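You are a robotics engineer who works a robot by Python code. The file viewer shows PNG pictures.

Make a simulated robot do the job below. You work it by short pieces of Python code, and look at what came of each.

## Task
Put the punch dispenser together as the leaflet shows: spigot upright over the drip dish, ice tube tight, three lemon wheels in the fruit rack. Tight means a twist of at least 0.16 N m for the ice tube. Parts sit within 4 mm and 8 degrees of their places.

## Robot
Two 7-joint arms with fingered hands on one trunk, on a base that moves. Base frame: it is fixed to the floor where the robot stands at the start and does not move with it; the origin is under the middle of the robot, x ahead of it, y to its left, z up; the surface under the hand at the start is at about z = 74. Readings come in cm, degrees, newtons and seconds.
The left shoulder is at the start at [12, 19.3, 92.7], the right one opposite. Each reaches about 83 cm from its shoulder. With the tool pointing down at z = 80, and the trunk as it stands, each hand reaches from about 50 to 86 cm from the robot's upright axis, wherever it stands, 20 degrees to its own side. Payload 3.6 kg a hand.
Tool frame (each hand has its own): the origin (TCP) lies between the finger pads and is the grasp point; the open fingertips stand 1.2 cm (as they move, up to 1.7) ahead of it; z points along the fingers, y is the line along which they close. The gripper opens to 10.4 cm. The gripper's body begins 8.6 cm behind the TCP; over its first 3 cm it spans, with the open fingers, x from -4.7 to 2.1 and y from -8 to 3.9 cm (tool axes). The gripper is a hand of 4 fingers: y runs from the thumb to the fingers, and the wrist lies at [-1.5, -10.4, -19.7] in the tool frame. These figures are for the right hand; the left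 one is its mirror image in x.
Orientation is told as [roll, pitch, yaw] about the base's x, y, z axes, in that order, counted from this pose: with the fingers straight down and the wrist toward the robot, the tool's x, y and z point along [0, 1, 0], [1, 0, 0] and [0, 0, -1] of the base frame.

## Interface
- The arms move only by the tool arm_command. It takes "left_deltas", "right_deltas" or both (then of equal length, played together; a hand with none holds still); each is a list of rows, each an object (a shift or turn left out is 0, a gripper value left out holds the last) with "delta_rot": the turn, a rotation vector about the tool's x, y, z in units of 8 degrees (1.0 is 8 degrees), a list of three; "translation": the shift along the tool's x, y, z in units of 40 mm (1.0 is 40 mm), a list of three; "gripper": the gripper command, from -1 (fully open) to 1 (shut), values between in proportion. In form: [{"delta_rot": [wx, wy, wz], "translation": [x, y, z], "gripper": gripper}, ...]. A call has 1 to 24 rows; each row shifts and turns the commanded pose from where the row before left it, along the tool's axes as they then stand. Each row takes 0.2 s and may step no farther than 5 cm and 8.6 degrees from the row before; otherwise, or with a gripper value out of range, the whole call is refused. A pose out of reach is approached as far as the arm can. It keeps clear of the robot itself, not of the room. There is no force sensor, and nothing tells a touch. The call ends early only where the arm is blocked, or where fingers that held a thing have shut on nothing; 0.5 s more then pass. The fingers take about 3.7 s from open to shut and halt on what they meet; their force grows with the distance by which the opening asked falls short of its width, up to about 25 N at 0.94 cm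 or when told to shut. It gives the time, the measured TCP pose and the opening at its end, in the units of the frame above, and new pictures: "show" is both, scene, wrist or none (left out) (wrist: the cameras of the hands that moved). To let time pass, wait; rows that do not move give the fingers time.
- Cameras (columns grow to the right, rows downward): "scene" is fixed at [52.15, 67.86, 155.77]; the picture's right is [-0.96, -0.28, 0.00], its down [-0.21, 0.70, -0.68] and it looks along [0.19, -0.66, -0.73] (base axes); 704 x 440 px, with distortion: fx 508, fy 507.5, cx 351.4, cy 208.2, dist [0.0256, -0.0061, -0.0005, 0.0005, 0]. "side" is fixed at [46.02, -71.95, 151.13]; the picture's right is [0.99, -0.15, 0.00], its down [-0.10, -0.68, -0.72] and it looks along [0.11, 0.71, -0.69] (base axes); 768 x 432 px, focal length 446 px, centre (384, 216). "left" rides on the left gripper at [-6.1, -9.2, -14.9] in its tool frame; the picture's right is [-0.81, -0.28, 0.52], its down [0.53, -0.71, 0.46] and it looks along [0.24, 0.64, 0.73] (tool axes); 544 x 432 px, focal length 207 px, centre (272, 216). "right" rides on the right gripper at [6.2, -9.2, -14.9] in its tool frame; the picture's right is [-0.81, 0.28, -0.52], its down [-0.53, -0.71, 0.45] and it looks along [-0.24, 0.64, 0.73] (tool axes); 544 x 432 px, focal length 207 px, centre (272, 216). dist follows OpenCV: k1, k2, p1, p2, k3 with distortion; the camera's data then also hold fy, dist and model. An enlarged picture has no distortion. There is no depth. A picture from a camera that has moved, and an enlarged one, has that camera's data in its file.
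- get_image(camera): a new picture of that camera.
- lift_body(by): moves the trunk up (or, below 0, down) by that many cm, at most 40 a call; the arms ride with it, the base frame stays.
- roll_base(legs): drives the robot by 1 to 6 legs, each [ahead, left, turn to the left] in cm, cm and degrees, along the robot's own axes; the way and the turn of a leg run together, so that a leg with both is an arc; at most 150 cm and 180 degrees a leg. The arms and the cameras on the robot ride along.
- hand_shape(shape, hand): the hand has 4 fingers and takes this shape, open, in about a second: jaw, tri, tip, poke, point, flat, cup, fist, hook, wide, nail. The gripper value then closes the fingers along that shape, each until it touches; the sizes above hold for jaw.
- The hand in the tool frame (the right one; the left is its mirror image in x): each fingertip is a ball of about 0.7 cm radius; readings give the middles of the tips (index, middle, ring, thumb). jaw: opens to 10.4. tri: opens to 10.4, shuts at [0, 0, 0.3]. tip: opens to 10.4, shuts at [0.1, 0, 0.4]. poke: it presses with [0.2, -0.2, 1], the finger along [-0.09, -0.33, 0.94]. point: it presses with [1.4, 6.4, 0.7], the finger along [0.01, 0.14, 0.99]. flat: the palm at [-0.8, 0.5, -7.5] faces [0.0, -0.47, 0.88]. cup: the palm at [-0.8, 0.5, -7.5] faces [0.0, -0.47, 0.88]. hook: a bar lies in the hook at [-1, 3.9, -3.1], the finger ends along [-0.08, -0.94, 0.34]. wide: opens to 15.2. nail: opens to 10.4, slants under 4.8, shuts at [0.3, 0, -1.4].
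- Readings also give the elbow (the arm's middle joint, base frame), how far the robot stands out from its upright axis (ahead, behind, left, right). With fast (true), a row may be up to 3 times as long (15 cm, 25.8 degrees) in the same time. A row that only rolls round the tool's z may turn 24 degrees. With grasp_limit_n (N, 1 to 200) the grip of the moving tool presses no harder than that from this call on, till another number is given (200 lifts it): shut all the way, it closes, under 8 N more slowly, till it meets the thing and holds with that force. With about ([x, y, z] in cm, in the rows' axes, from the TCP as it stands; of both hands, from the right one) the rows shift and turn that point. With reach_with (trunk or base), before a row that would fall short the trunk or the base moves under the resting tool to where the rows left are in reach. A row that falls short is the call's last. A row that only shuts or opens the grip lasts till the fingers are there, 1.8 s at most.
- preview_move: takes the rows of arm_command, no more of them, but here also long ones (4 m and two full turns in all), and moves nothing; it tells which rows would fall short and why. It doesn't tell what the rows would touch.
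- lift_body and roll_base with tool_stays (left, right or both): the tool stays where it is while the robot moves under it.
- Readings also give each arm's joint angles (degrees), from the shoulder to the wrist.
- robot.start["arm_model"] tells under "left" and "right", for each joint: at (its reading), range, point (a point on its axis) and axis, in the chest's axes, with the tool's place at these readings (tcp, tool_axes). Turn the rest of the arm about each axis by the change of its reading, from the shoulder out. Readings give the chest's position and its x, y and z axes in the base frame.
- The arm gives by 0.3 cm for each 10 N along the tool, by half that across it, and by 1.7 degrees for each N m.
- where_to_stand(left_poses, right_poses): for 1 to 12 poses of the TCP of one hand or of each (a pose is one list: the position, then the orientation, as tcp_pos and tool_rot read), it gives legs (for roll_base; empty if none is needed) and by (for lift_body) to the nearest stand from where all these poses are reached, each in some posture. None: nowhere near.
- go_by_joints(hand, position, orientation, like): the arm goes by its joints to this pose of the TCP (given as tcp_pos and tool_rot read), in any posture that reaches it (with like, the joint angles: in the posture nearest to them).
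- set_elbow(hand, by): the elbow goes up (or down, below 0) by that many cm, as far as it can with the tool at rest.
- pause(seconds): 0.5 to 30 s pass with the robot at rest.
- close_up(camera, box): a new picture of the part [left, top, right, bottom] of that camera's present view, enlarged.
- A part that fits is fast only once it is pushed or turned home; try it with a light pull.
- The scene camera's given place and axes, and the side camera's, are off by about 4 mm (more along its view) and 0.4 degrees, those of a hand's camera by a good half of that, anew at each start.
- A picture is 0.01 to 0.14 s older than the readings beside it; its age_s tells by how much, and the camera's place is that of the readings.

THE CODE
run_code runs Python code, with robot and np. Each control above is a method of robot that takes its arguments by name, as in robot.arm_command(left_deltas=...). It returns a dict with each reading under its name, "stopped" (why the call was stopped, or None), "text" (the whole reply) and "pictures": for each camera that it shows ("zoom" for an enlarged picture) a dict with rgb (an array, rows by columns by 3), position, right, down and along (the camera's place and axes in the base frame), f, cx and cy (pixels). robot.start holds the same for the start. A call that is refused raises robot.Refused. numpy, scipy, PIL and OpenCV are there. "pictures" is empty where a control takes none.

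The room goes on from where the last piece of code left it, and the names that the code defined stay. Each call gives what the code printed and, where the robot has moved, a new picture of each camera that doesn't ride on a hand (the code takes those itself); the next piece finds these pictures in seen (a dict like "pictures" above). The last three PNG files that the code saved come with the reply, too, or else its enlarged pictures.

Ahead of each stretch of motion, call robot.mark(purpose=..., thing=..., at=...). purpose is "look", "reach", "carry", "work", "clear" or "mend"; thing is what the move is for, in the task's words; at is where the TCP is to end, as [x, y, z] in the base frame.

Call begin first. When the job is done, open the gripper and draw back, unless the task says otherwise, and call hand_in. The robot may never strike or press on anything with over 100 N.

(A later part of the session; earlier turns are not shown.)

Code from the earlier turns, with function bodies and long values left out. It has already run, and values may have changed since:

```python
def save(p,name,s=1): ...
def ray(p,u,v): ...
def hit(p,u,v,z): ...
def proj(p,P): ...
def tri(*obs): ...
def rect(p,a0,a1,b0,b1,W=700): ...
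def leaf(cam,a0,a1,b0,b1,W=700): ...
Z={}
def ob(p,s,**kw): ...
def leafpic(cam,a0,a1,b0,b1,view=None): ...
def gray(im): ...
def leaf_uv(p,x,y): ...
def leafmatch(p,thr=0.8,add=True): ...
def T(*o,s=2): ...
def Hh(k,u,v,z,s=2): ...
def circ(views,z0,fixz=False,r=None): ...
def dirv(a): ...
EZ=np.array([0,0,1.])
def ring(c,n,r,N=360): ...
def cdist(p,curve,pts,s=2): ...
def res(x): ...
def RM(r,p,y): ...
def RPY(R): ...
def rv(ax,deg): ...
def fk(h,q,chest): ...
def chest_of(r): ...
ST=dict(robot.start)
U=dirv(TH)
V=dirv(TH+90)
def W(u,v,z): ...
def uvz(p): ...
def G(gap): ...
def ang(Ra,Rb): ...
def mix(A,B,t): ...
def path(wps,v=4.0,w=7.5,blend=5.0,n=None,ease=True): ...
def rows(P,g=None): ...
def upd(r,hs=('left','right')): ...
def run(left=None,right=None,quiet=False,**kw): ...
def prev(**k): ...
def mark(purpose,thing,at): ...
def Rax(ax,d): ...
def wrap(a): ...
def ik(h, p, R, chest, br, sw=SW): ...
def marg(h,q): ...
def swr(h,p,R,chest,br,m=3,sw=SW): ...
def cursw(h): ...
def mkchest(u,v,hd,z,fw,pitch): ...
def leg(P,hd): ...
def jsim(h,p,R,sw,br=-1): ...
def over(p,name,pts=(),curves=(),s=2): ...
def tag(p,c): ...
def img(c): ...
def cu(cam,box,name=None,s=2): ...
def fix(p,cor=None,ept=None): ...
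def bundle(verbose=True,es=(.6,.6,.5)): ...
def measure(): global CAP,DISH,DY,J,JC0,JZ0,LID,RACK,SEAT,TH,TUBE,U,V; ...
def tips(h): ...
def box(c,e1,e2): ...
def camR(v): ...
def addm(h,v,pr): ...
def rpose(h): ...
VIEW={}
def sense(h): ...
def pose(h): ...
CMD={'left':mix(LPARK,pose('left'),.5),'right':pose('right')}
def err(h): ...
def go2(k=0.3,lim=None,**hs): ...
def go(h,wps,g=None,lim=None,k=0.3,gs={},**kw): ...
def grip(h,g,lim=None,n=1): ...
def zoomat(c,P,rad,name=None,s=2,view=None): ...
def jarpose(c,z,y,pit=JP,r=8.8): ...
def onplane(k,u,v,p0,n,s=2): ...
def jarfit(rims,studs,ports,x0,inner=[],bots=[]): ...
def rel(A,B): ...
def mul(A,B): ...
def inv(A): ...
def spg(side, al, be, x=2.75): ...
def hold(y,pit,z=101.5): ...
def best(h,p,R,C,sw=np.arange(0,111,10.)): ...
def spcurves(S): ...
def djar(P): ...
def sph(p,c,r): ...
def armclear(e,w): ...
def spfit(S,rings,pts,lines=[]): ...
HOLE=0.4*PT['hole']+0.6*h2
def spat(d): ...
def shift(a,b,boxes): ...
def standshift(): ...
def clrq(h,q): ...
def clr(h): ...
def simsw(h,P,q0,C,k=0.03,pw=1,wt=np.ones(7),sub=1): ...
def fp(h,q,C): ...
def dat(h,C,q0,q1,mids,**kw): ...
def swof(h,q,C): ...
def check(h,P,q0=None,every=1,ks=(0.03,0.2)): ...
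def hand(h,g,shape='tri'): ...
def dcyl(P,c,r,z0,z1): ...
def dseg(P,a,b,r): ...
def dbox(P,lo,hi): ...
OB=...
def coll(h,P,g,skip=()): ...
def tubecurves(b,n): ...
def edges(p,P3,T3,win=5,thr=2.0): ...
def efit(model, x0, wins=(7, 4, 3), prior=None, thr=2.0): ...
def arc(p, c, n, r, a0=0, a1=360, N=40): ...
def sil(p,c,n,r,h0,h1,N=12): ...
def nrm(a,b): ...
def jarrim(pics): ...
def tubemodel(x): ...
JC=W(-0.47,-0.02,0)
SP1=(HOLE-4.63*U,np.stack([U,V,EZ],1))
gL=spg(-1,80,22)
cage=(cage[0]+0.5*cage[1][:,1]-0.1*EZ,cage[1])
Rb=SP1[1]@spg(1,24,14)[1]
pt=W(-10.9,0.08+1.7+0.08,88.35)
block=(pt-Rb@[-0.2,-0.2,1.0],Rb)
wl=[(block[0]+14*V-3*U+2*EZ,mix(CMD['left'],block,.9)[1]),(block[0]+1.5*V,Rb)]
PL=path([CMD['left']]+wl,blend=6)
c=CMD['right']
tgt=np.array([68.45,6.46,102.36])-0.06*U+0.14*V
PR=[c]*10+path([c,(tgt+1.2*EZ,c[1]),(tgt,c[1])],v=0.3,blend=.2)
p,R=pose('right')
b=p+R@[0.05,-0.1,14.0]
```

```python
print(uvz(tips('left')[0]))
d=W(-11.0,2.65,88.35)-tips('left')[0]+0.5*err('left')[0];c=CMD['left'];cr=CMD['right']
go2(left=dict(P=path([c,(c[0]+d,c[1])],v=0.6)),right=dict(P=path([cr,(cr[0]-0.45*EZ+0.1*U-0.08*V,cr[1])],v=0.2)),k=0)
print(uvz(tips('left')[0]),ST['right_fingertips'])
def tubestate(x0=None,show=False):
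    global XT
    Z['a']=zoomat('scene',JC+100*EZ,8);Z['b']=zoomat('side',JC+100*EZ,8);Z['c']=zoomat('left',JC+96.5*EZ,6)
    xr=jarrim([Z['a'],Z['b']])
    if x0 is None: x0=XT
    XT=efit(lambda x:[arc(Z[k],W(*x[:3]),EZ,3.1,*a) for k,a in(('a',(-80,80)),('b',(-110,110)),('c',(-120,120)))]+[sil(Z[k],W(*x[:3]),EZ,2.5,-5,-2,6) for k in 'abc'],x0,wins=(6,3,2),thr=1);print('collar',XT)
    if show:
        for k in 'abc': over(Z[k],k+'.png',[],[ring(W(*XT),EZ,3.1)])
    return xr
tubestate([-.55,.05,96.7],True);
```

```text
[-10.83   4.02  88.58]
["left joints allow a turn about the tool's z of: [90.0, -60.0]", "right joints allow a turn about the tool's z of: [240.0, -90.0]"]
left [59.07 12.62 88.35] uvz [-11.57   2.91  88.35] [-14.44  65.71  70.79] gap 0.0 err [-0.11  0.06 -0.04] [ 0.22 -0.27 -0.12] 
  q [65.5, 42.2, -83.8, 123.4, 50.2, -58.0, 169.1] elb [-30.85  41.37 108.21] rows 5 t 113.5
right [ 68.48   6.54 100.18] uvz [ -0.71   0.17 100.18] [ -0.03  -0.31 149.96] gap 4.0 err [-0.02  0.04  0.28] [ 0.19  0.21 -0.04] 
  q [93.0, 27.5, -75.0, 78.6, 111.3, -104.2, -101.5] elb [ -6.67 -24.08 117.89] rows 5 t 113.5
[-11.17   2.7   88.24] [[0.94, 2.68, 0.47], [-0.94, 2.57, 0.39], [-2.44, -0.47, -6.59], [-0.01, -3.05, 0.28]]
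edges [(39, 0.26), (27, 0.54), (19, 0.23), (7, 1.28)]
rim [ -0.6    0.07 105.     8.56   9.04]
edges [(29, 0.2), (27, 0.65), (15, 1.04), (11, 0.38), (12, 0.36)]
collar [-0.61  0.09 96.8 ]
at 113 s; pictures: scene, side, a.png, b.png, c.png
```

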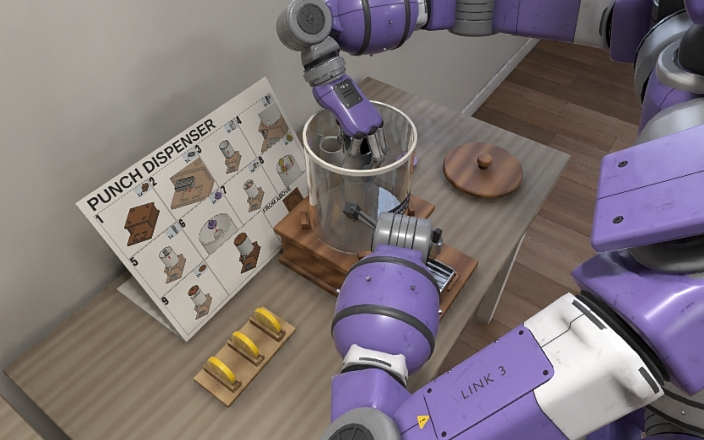

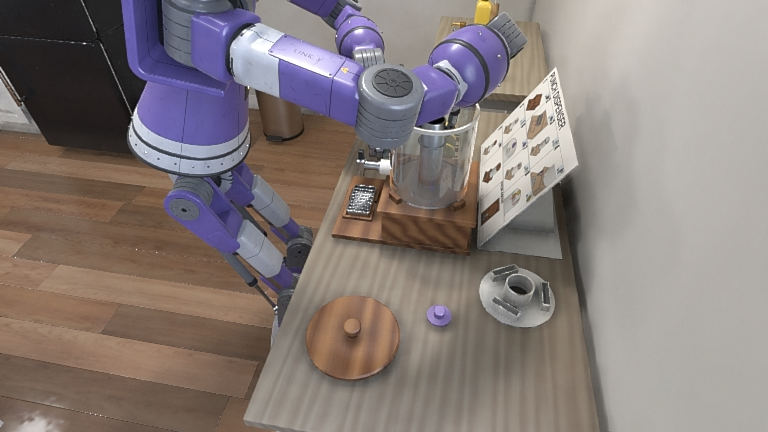

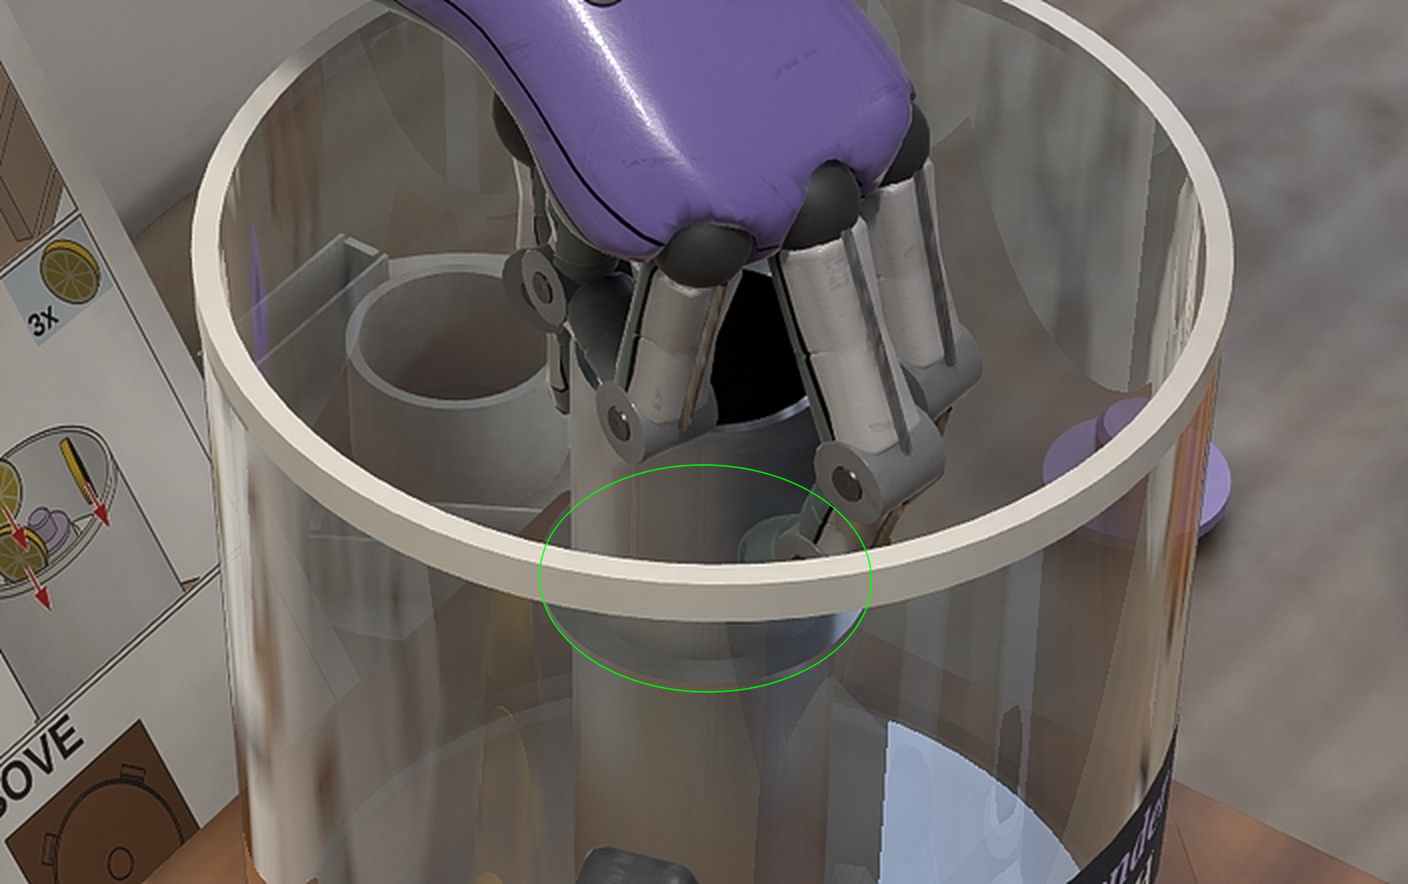

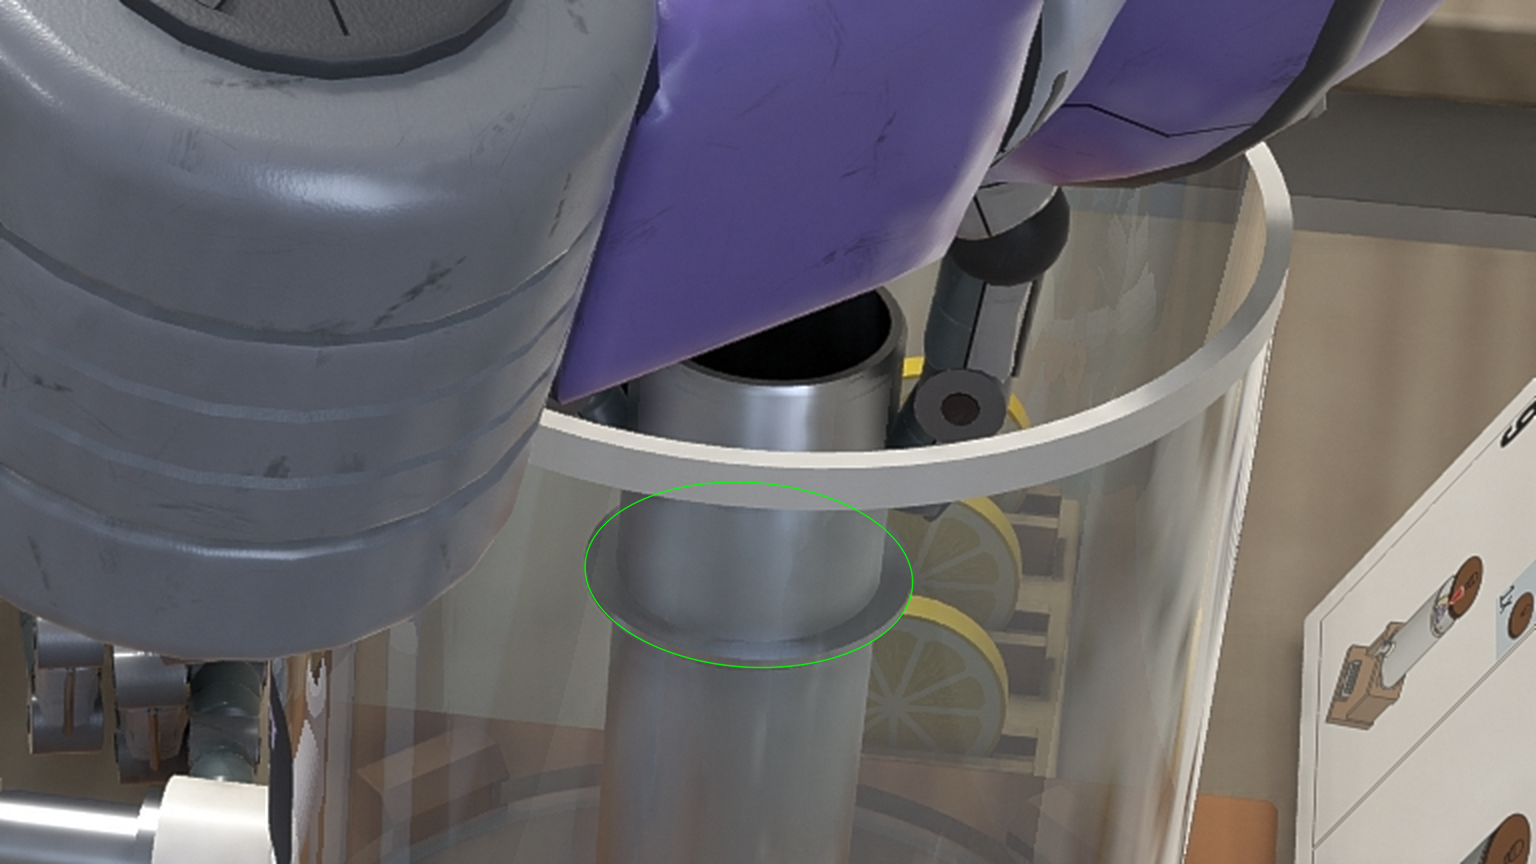

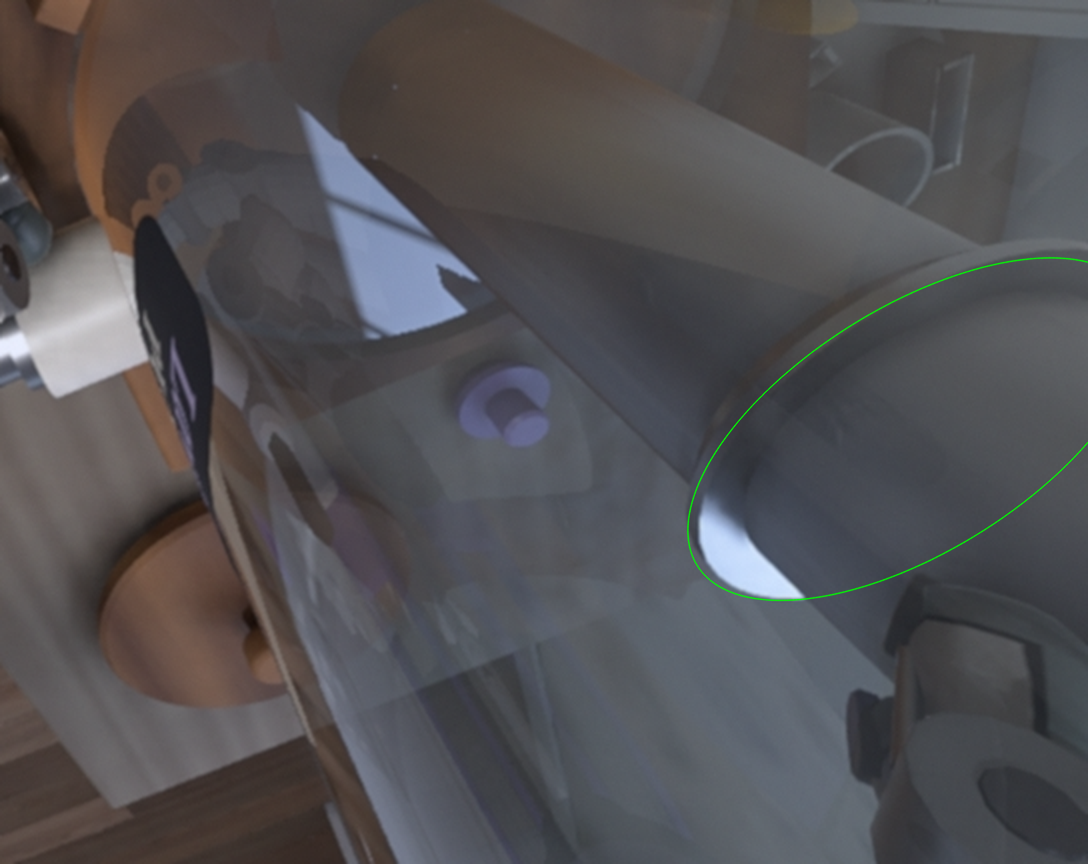

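```python
def turnpath(y1,dz,cen,step=8.0):
    c=CMD['right'];y0=RPY(c[1])[2];n=int(np.ceil(abs(y1-y0)/step));out=[c];c0=c[0]+c[1]@[0.0,-0.13,0]
    for t in np.linspace(0,1,n+1)[1:]:
        R=mix((c[0],rv(EZ,(y1-y0)*t)@c[1]),(c[0],RM(0,0,y0+(y1-y0)*t)),min(1,3*t))[1]
        ax=c0+(np.array([cen[0],cen[1],c0[2]+dz])-c0)*t
        out.append((ax-R@[0.0,-0.13,0],R))
    return out
def topz(z0):
    a=zoomat('scene',JC+100*EZ,8);b=zoomat('side',JC+100*EZ,8);Z['a'],Z['b']=a,b;xr=jarrim([a,b])
    x=efit(lambda x:[arc(p,W(xr[0],xr[1],x[0]),EZ,2.17,-60,60,30) for p in(a,b)],[z0],wins=(6,3,2),thr=6);print('tube top',x);return x[0]
TOP=topz(102.35)
P=turnpath(-35,-0.1,W(-0.5,0.03,0));check('right',P,every=6);prev(right=P[6::6])
go2(right=dict(P=P),k=0,lim=12);print(ST['right_fingertips'],clr('right'))
TOP=topz(TOP-0.15)
for k in 'ab': over(Z[k],k+'.png',[],[ring(W(-.55,.05,TOP),EZ,2.17)])
zoomat('left',W(-11,1,88.4),4,'c.png');
```

```text
edges [(39, 0.24), (27, 0.51), (19, 0.24), (8, 1.25)]
rim [ -0.6    0.07 105.     8.56   9.04]
edges [(19, 0.47), (19, 0.29)]
tube top [102.39]
[-0.7  0.2 99.9] sw [76, 77] clr [7.8, 7.9] q [ 93.  30. -76.  80. 112. -99. -96.] m 16.0
[-0.6  0.2 99.9] sw [77, 77] clr [9.6, 9.7] q [ 88.  45. -72.  99. 105. -72. -54.] m 43.0
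[-0.5  0.2 99.8] sw [79, 77] clr [10.0, 10.0] q [ 81.  53. -68. 120.  71. -61.   8.] m 24.0
[-0.4  0.1 99.8] sw [73, 72] clr [8.7, 8.6] q [ 78.  45. -69. 130.  38. -88.  66.] m 14.0
[-0.4 -0.  99.8] sw [73, 73] clr [6.6, 6.7] q [  85.   32.  -77.  124.   37. -115.  106.] m 0.0
every row is in reach
right fingertips at the last pose, as now bent (base frame): [[71.4, 5.4, 99.1], [70.3, 4.0, 99.1], [66.8, 4.5, 106.0], [66.2, 7.9, 99.1]]
["right joints allow a turn about the tool's z of: [60.0, -270.0]"]
right [68.78  6.37 99.98] uvz [-0.37  0.1  99.98] [  0.31  -0.26 -35.13] gap 4.01 err [0.03 0.1  0.18] [ 0.11 -0.39 -0.13] 
  q [84.8, 32.2, -76.7, 125.0, 36.6, -115.4, 105.7] elb [ -8.25 -26.91 114.43] rows 24 t 118.7
[[0.83, 2.52, 0.39], [-0.94, 2.57, 0.39], [-2.44, -0.47, -6.59], [-0.05, -3.15, 0.29]] 6.7
edges [(38, 0.26), (30, 0.37), (18, 0.23), (12, 0.64)]
rim [ -0.44   0.08 104.97   8.52   9.05]
edges [(27, 0.25), (17, 0.5)]
tube top [102.23]
at 119 s; pictures: scene, side, a.png, b.png, c.png
```

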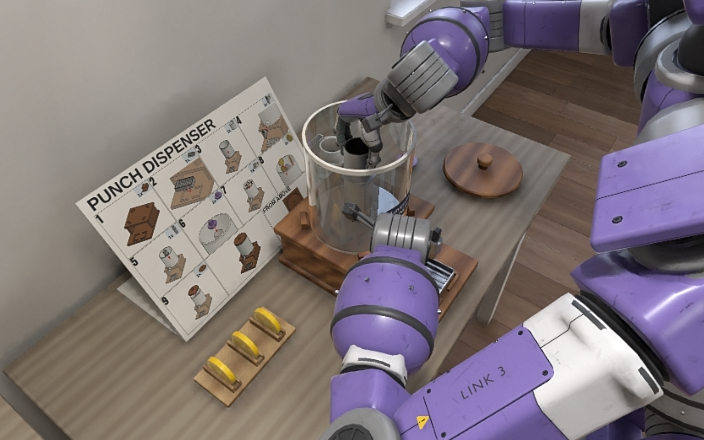

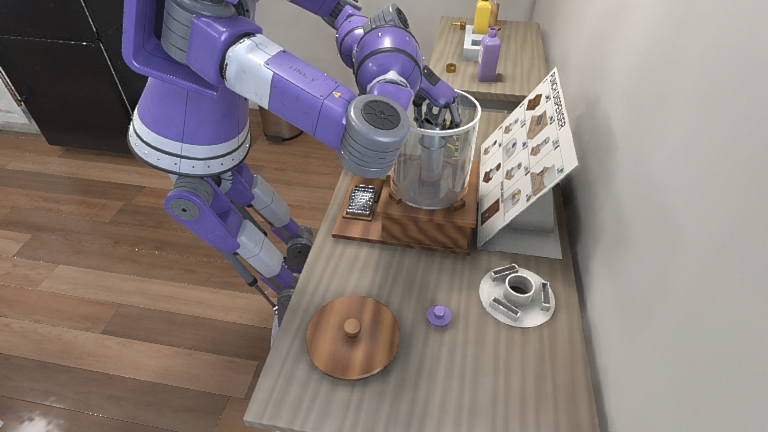

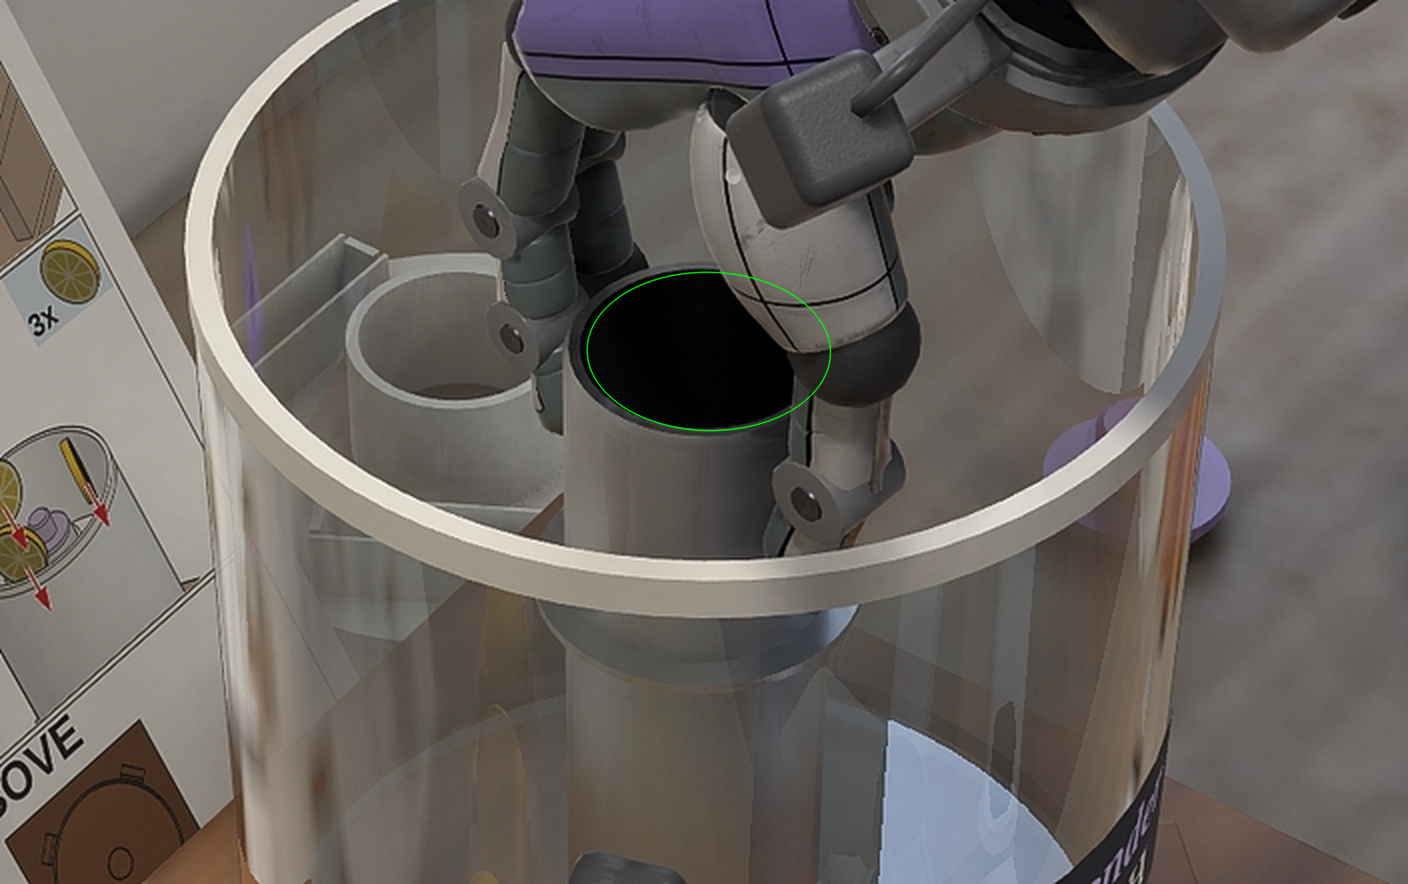

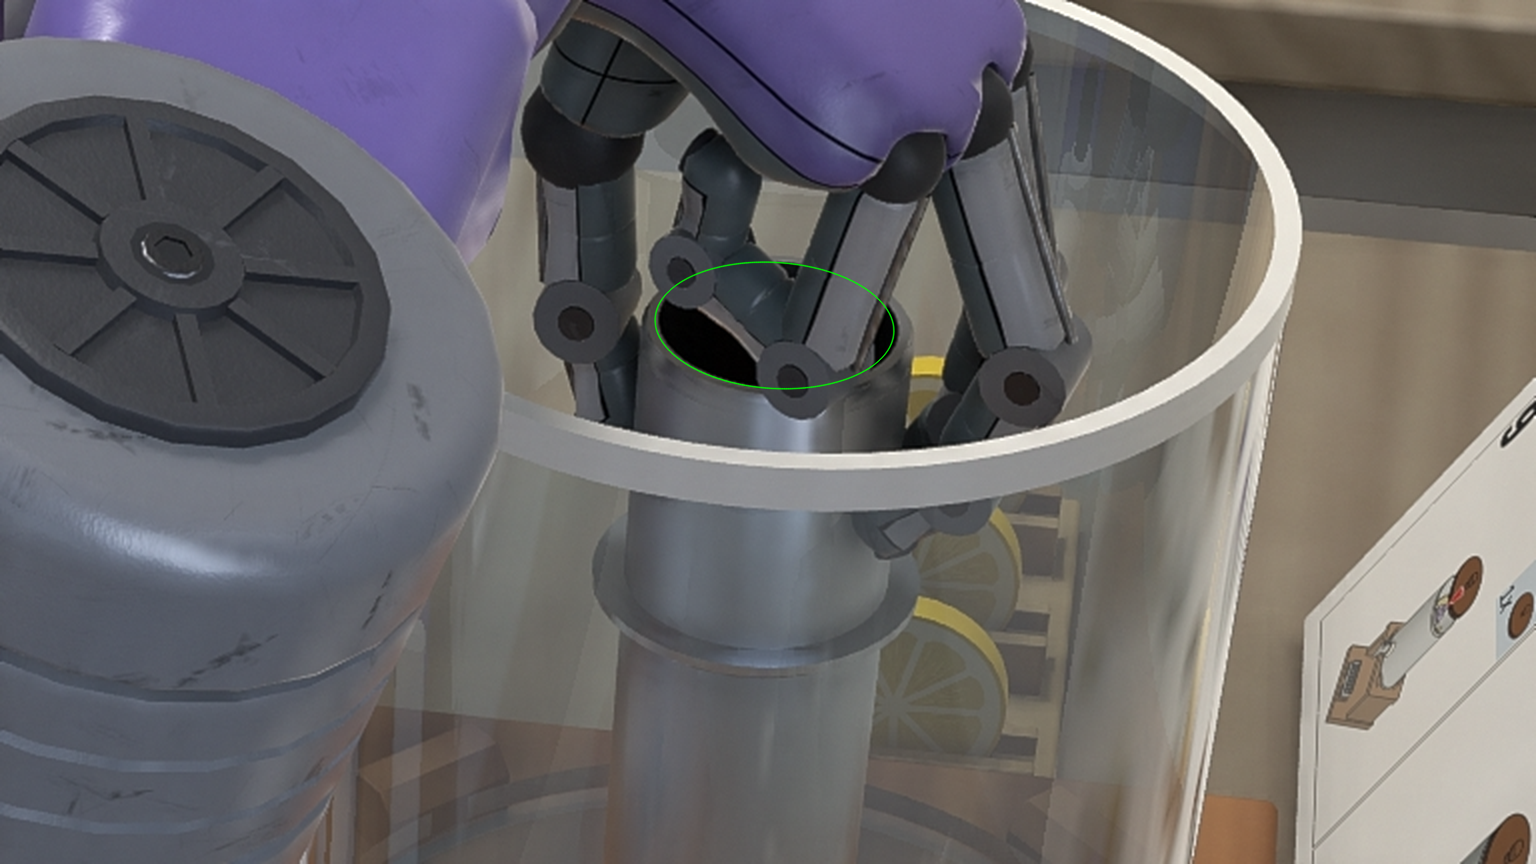

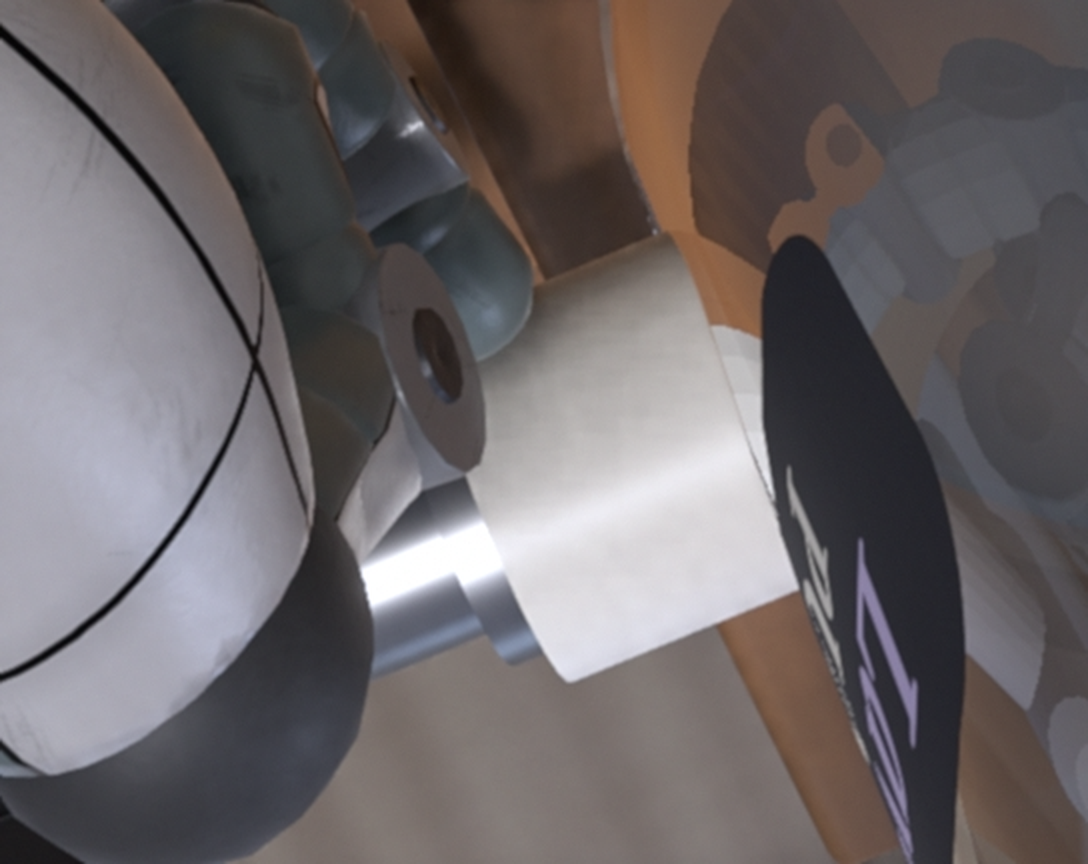

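```python
def rewind(y1=150):
    grip('right',G(6.4))
    c=CMD['right'];y0=RPY(c[1])[2];tot=y1-y0-8;n=int(np.ceil(tot/19));f=np.cumsum([.6]+[1]*(n-1));f=f/f[-1]
    R=[{'delta_rot':[0,0,-float(d)*tot/8]} for d in np.diff(np.r_[0,f])]
    e=(c[0],c[1]@rv(EZ,-tot));Rn=RM(0,0,y1);fin=(np.array([*AX[:2],c[0][2]])+0.2*Rn[:,1],Rn)
    r=run(right=R+rows([e,fin]),quiet=True);CMD['right']=fin;sense('right');print('rewound',err('right'),clr('right'),ST['right_joint angles'])
    if r.get('stopped'): CMD['right']=pose('right');return False
    grip('right',1,lim=12);return True
def turnpath(y1,dz,step=8.0):
    c=CMD['right'];y0=RPY(c[1])[2];n=int(np.ceil(abs(y1-y0)/step));out=[c];c0=c[0]+c[1]@[0.0,-0.2,0]
    for t in np.linspace(0,1,n+1)[1:]:
        R=rv(EZ,(y1-y0)*t)@c[1];out.append((c0+dz*t*EZ-R@[0.0,-0.2,0],R))
    return out
AX=W(-0.47,0.0,0)
if rewind():
    go2(right=dict(P=turnpath(-32,-0.2)),k=0);print(ST['right_fingertips'],clr('right'))
    TOP=topz(TOP-0.17);zoomat('left',W(-11,1,88.4),4,'c.png')
```

```text
["right joints allow a turn about the tool's z of: [60.0, -270.0]"]
gap 6.44 [[0.89, 3.9, 0.44], [-0.93, 3.99, 0.41], [-2.53, -0.73, -5.66], [0.01, -4.02, 0.28]] err [ 0.03 -0.01  0.15] [ 0.21 -0.33  0.02] t 120.0
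["right joints allow a turn about the tool's z of: [240.0, -90.0]"]
rewound (array([ 0.  , -0.1 ,  0.04]), array([0.23, 0.04, 0.08])) 8.5 [97.1, 28.7, -82.4, 78.9, 115.6, -99.8, -103.8]
["right joints allow a turn about the tool's z of: [240.0, -90.0]"]
gap 3.97 [[0.99, 2.43, 0.33], [-0.96, 2.54, 0.42], [-2.5, -0.66, -6.16], [-0.02, -3.15, 0.29]] err [0.   0.07 0.08] [ 0.16  0.02 -0.12] t 124.5
["right joints allow a turn about the tool's z of: [60.0, -270.0]"]
right [68.82  6.16 99.79] uvz [-0.27 -0.08 99.79] [  0.06  -0.31 -32.16] gap 3.81 err [-0.01 -0.04  0.19] [-0.11 -0.29 -0.16] 
  q [91.5, 34.2, -84.3, 125.4, 40.6, -109.1, 108.0] elb [ -7.95 -27.61 117.84] rows 23 t 129.6
[[0.99, 2.43, 0.33], [-0.96, 2.54, 0.42], [-2.5, -0.48, -6.64], [-0.03, -3.1, 0.33]] 7.6
edges [(38, 0.28), (27, 0.29), (16, 0.37), (13, 0.48)]
rim [ -0.4   -0.02 104.98   8.54   9.04]
edges [(28, 0.23), (20, 0.22)]
tube top [102.07]
at 130 s; pictures: scene, side, c.png
```

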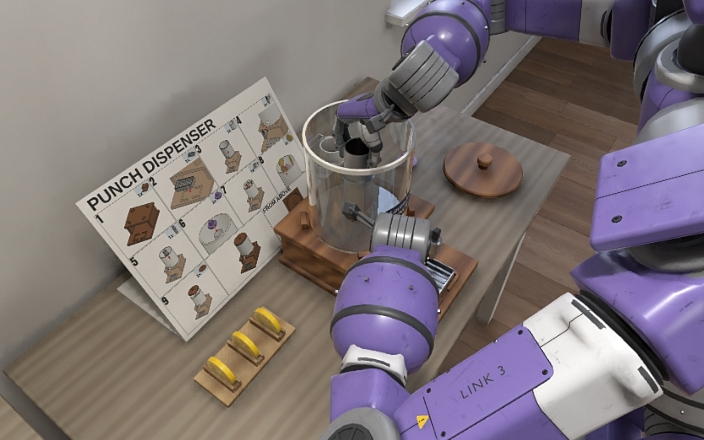

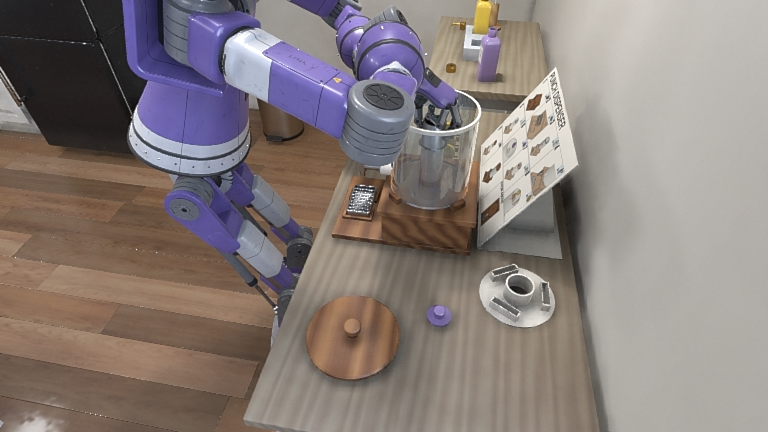

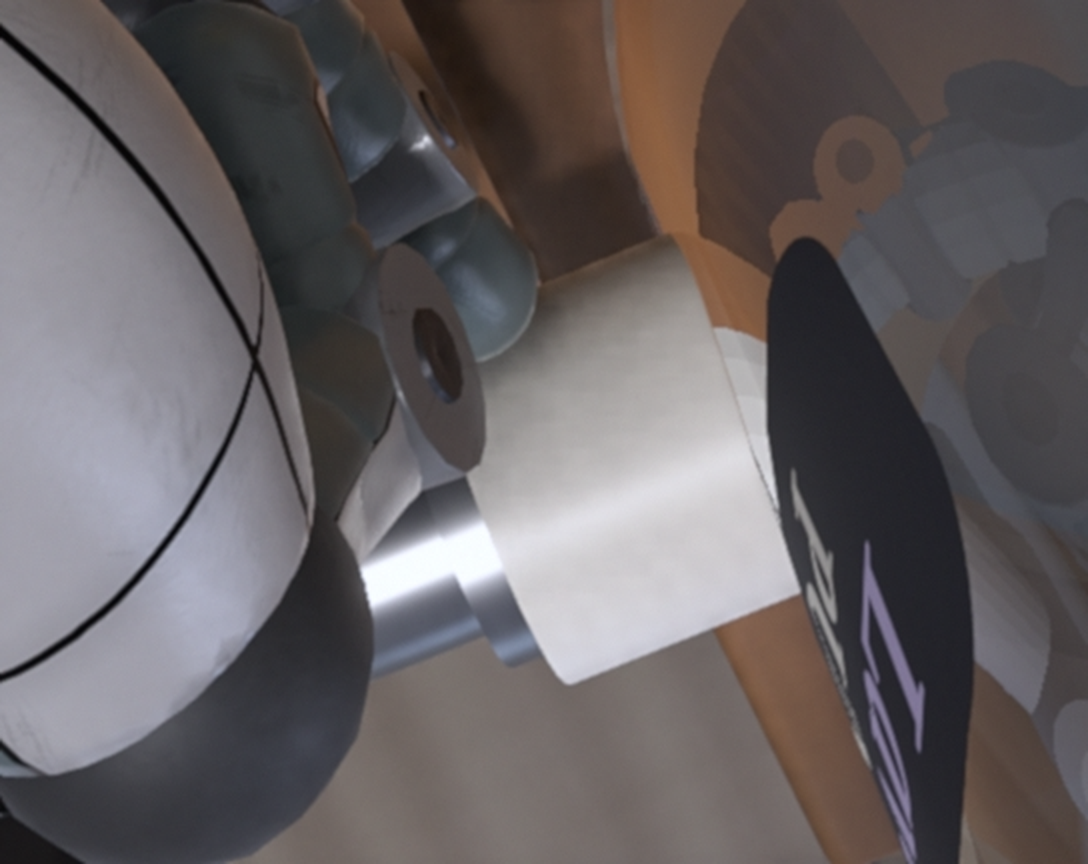

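```python
AX=W(-0.45,0.0,0)
if rewind(160):
    go2(right=dict(P=turnpath(-32,-0.12)),k=0);print(ST['right_fingertips'],clr('right'))
    TOP=topz(TOP-0.17);zoomat('left',W(-11,1,88.4),4,'c.png')
```

```text
["right joints allow a turn about the tool's z of: [60.0, -270.0]"]
gap 6.38 [[0.82, 3.95, 0.39], [-0.87, 3.97, 0.41], [-2.46, -0.73, -5.6], [0.01, -3.99, 0.27]] err [-0.03  0.03  0.07] [-0.01 -0.22  0.15] t 131.0
["right joints allow a turn about the tool's z of: [250.0, -80.0]"]
rewound (array([ 0.01, -0.01,  0.1 ]), array([-0.18,  0.11,  0.1 ])) 8.6 [100.5, 25.6, -87.9, 76.5, 116.7, -102.5, -112.7]
["right joints allow a turn about the tool's z of: [250.0, -80.0]"]
gap 4.21 [[0.96, 2.59, 0.37], [-0.89, 2.76, 0.35], [-2.47, -0.7, -6.06], [0.02, -3.1, 0.35]] err [ 0.   -0.01  0.05] [-0.28  0.06  0.03] t 135.5
["right joints allow a turn about the tool's z of: [60.0, -270.0]"]
right [68.85  6.3  99.48] uvz [-0.29  0.05 99.48] [  0.29  -0.11 -31.75] gap 4.05 err [0.  0.1 0. ] [ 0.19 -0.24  0.25] 
  q [94.4, 34.7, -87.9, 125.5, 42.2, -106.5, 110.1] elb [ -7.28 -27.75 118.84] rows 24 t 141.0
[[0.96, 2.59, 0.37], [-0.92, 2.62, 0.4], [-2.49, -0.42, -6.57], [0.1, -3.12, 0.27]] 8.1
edges [(38, 0.34), (28, 0.38), (18, 0.47), (12, 0.64)]
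rim [ -0.38   0.06 104.97   8.53   9.04]
edges [(28, 0.22), (17, 0.52)]
tube top [101.92]
at 141 s; pictures: scene, side, c.png
```

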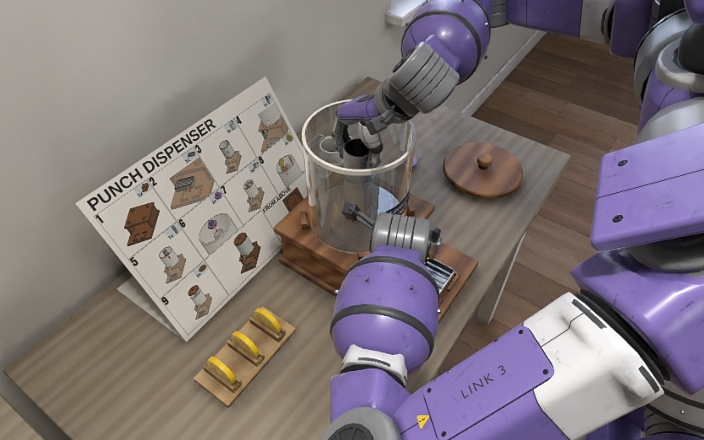

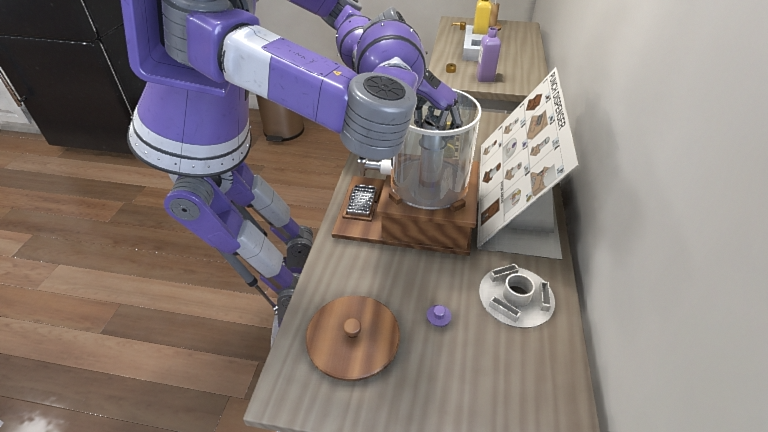

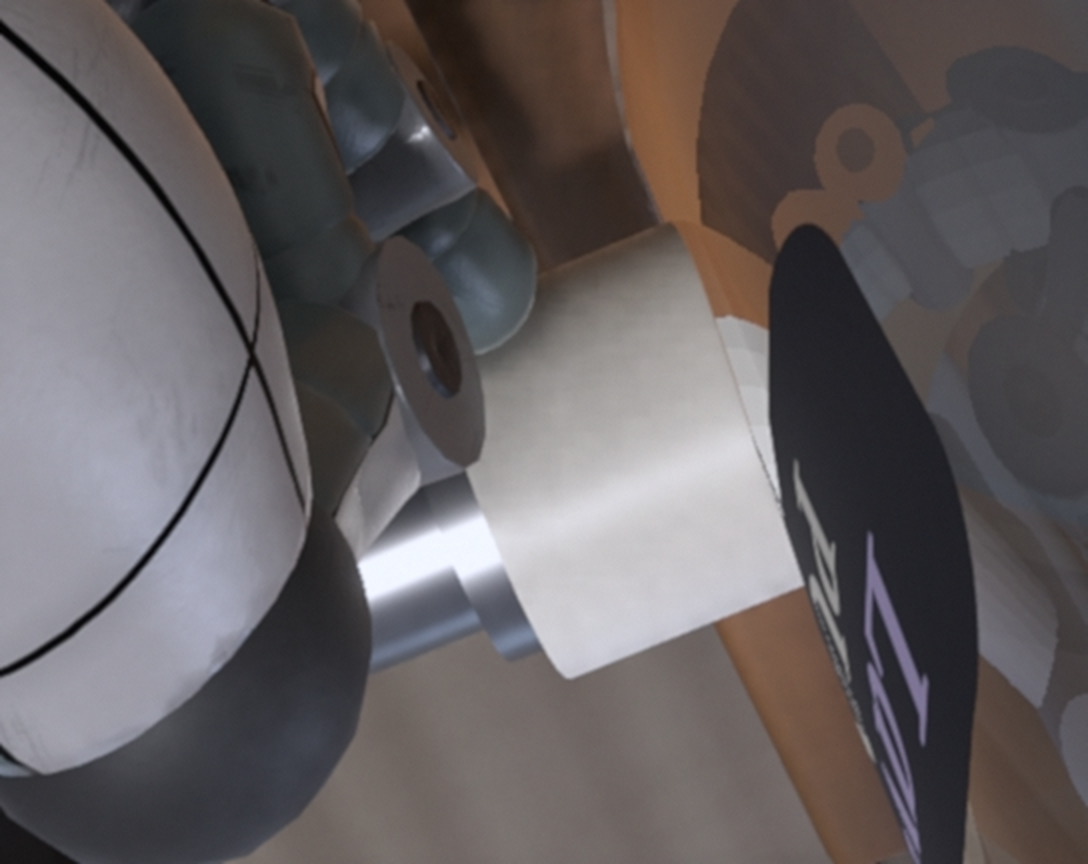

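```python
def twist():
    e=err('right')[1][2];t=np.array(ST['right_fingertips']);return e,t[:2,0].mean()-t[3,0]
if rewind(160):
    print('base',twist())
    for y1,dz in((50,-.09),(25,-.02),(5,-.02),(-12,-.01),(-28,-.01)):
        r=go2(right=dict(P=turnpath(y1,dz,step=7 if y1==50 else 5)),k=0);e,f=twist();print('twist',round(e,2),round(f,2),ST['right_fingertips'],ST['left_fingertips'][0],ST['left_tcp_pos'])
        if r.get('stopped') or e>0.55 or abs(f)>0.35: break
    TOP=topz(TOP-0.12);zoomat('left',W(-11,1,88.4),4,'c.png');save(Z['a'],'a.png',2)
```

```text
["right joints allow a turn about the tool's z of: [60.0, -270.0]"]
gap 6.37 [[0.92, 3.79, 0.34], [-0.93, 3.89, 0.38], [-2.59, -0.7, -5.62], [-0.03, -4.0, 0.28]] err [-0.08  0.19  0.11] [ 0.22 -0.21  0.3 ] t 142.5
["right joints allow a turn about the tool's z of: [250.0, -80.0]"]
rewound (array([0.05, 0.07, 0.06]), array([ 0.18, -0.06,  0.2 ])) 8.9 [101.4, 25.7, -89.7, 76.6, 117.9, -101.2, -113.5]
["right joints allow a turn about the tool's z of: [250.0, -80.0]"]
gap 4.2 [[0.93, 2.59, 0.36], [-0.89, 2.63, 0.46], [-2.52, -0.7, -6.13], [0.0, -3.21, 0.36]] err [0.05 0.12 0.01] [-0.08 -0.11  0.09] t 147.1
base (np.float64(0.09171472890268462), np.float64(0.020000000000000018))
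["right joints allow a turn about the tool's z of: [140.0, -180.0]"]
right [68.86  6.45 99.48] uvz [-0.32  0.2  99.48] [ 0.08  0.06 50.15] gap 4.08 err [ 0.06 -0.01  0.09] [0.01 0.09 0.15] 
  q [103.4, 54.4, -95.6, 119.4, 74.6, -46.5, 12.7] elb [-11.35 -37.06 123.02] rows 16 t 150.7
twist 0.15 0.09 [[0.93, 2.59, 0.36], [-0.76, 2.5, 0.36], [-2.52, -0.47, -6.61], [0.0, -3.21, 0.36]] [-0.15, 0.09, 0.25] [59.04, 12.66, 88.37]
["right joints allow a turn about the tool's z of: [120.0, -210.0]"]
right [68.88  6.45 99.46] uvz [-0.3   0.21 99.46] [-0.2  -0.1  25.11] gap 4.08 err [0.02 0.06 0.09] [-0.14 -0.17  0.11] 
  q [100.6, 52.6, -93.9, 127.2, 50.7, -59.6, 53.0] elb [-10.85 -36.61 122.22] rows 6 t 152.3
twist 0.11 0.02 [[0.93, 2.59, 0.36], [-0.9, 2.52, 0.43], [-2.52, -0.47, -6.61], [0.0, -3.21, 0.36]] [-0.15, 0.09, 0.25] [59.04, 12.65, 88.37]
["right joints allow a turn about the tool's z of: [100.0, -230.0]"]
right [68.78  6.49 99.37] uvz [-0.41  0.22 99.37] [0.15 0.1  5.42] gap 4.08 err [-0.09  0.17  0.02] [0.14 0.12 0.42] 
  q [99.1, 47.7, -92.8, 129.7, 42.8, -75.7, 76.6] elb [ -9.8  -34.41 121.37] rows 4 t 153.5
twist 0.42 0.23 [[0.91, 2.51, 0.44], [-0.85, 2.65, 0.33], [-2.52, -0.47, -6.61], [-0.2, -3.21, 0.27]] [-0.15, 0.09, 0.25] [59.03, 12.66, 88.36]
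["right joints allow a turn about the tool's z of: [80.0, -250.0]"]
right [68.9   6.46 99.39] uvz [-0.29  0.22 99.39] [  0.07  -0.04 -11.62] gap 4.02 err [0.03 0.2  0.05] [ 0.06 -0.05  0.38] 
  q [97.2, 41.7, -91.0, 129.1, 40.8, -90.7, 93.1] elb [ -8.38 -31.23 120.16] rows 4 t 154.7
twist 0.38 -0.08 [[0.86, 2.39, 0.45], [-0.85, 2.65, 0.33], [-2.52, -0.47, -6.61], [0.09, -3.12, 0.32]] [-0.15, 0.09, 0.25] [59.06, 12.54, 88.51]
["right joints allow a turn about the tool's z of: [70.0, -260.0]"]
right [69.05  6.44 99.35] uvz [-0.14  0.25 99.35] [  0.41  -0.09 -26.96] gap 4.01 err [0.2  0.23 0.02] [ 0.32 -0.27  1.04] 
  q [96.3, 36.2, -90.0, 126.4, 42.1, -102.2, 107.1] elb [ -7.43 -28.95 119.71] rows 4 t 155.9
twist 1.04 0.12 [[0.85, 2.29, 0.28], [-0.77, 2.68, 0.37], [-2.52, -0.47, -6.61], [-0.08, -3.1, 0.3]] [-0.15, 0.09, 0.25] [59.06, 12.55, 88.51]
edges [(39, 0.29), (29, 0.49), (17, 0.51), (17, 0.48)]
rim [ -0.34  -0.29 104.97   8.54   9.04]
edges [(28, 0.2), (17, 0.56)]
tube top [101.78]
at 156 s; pictures: scene, side, c.png, a.png
```

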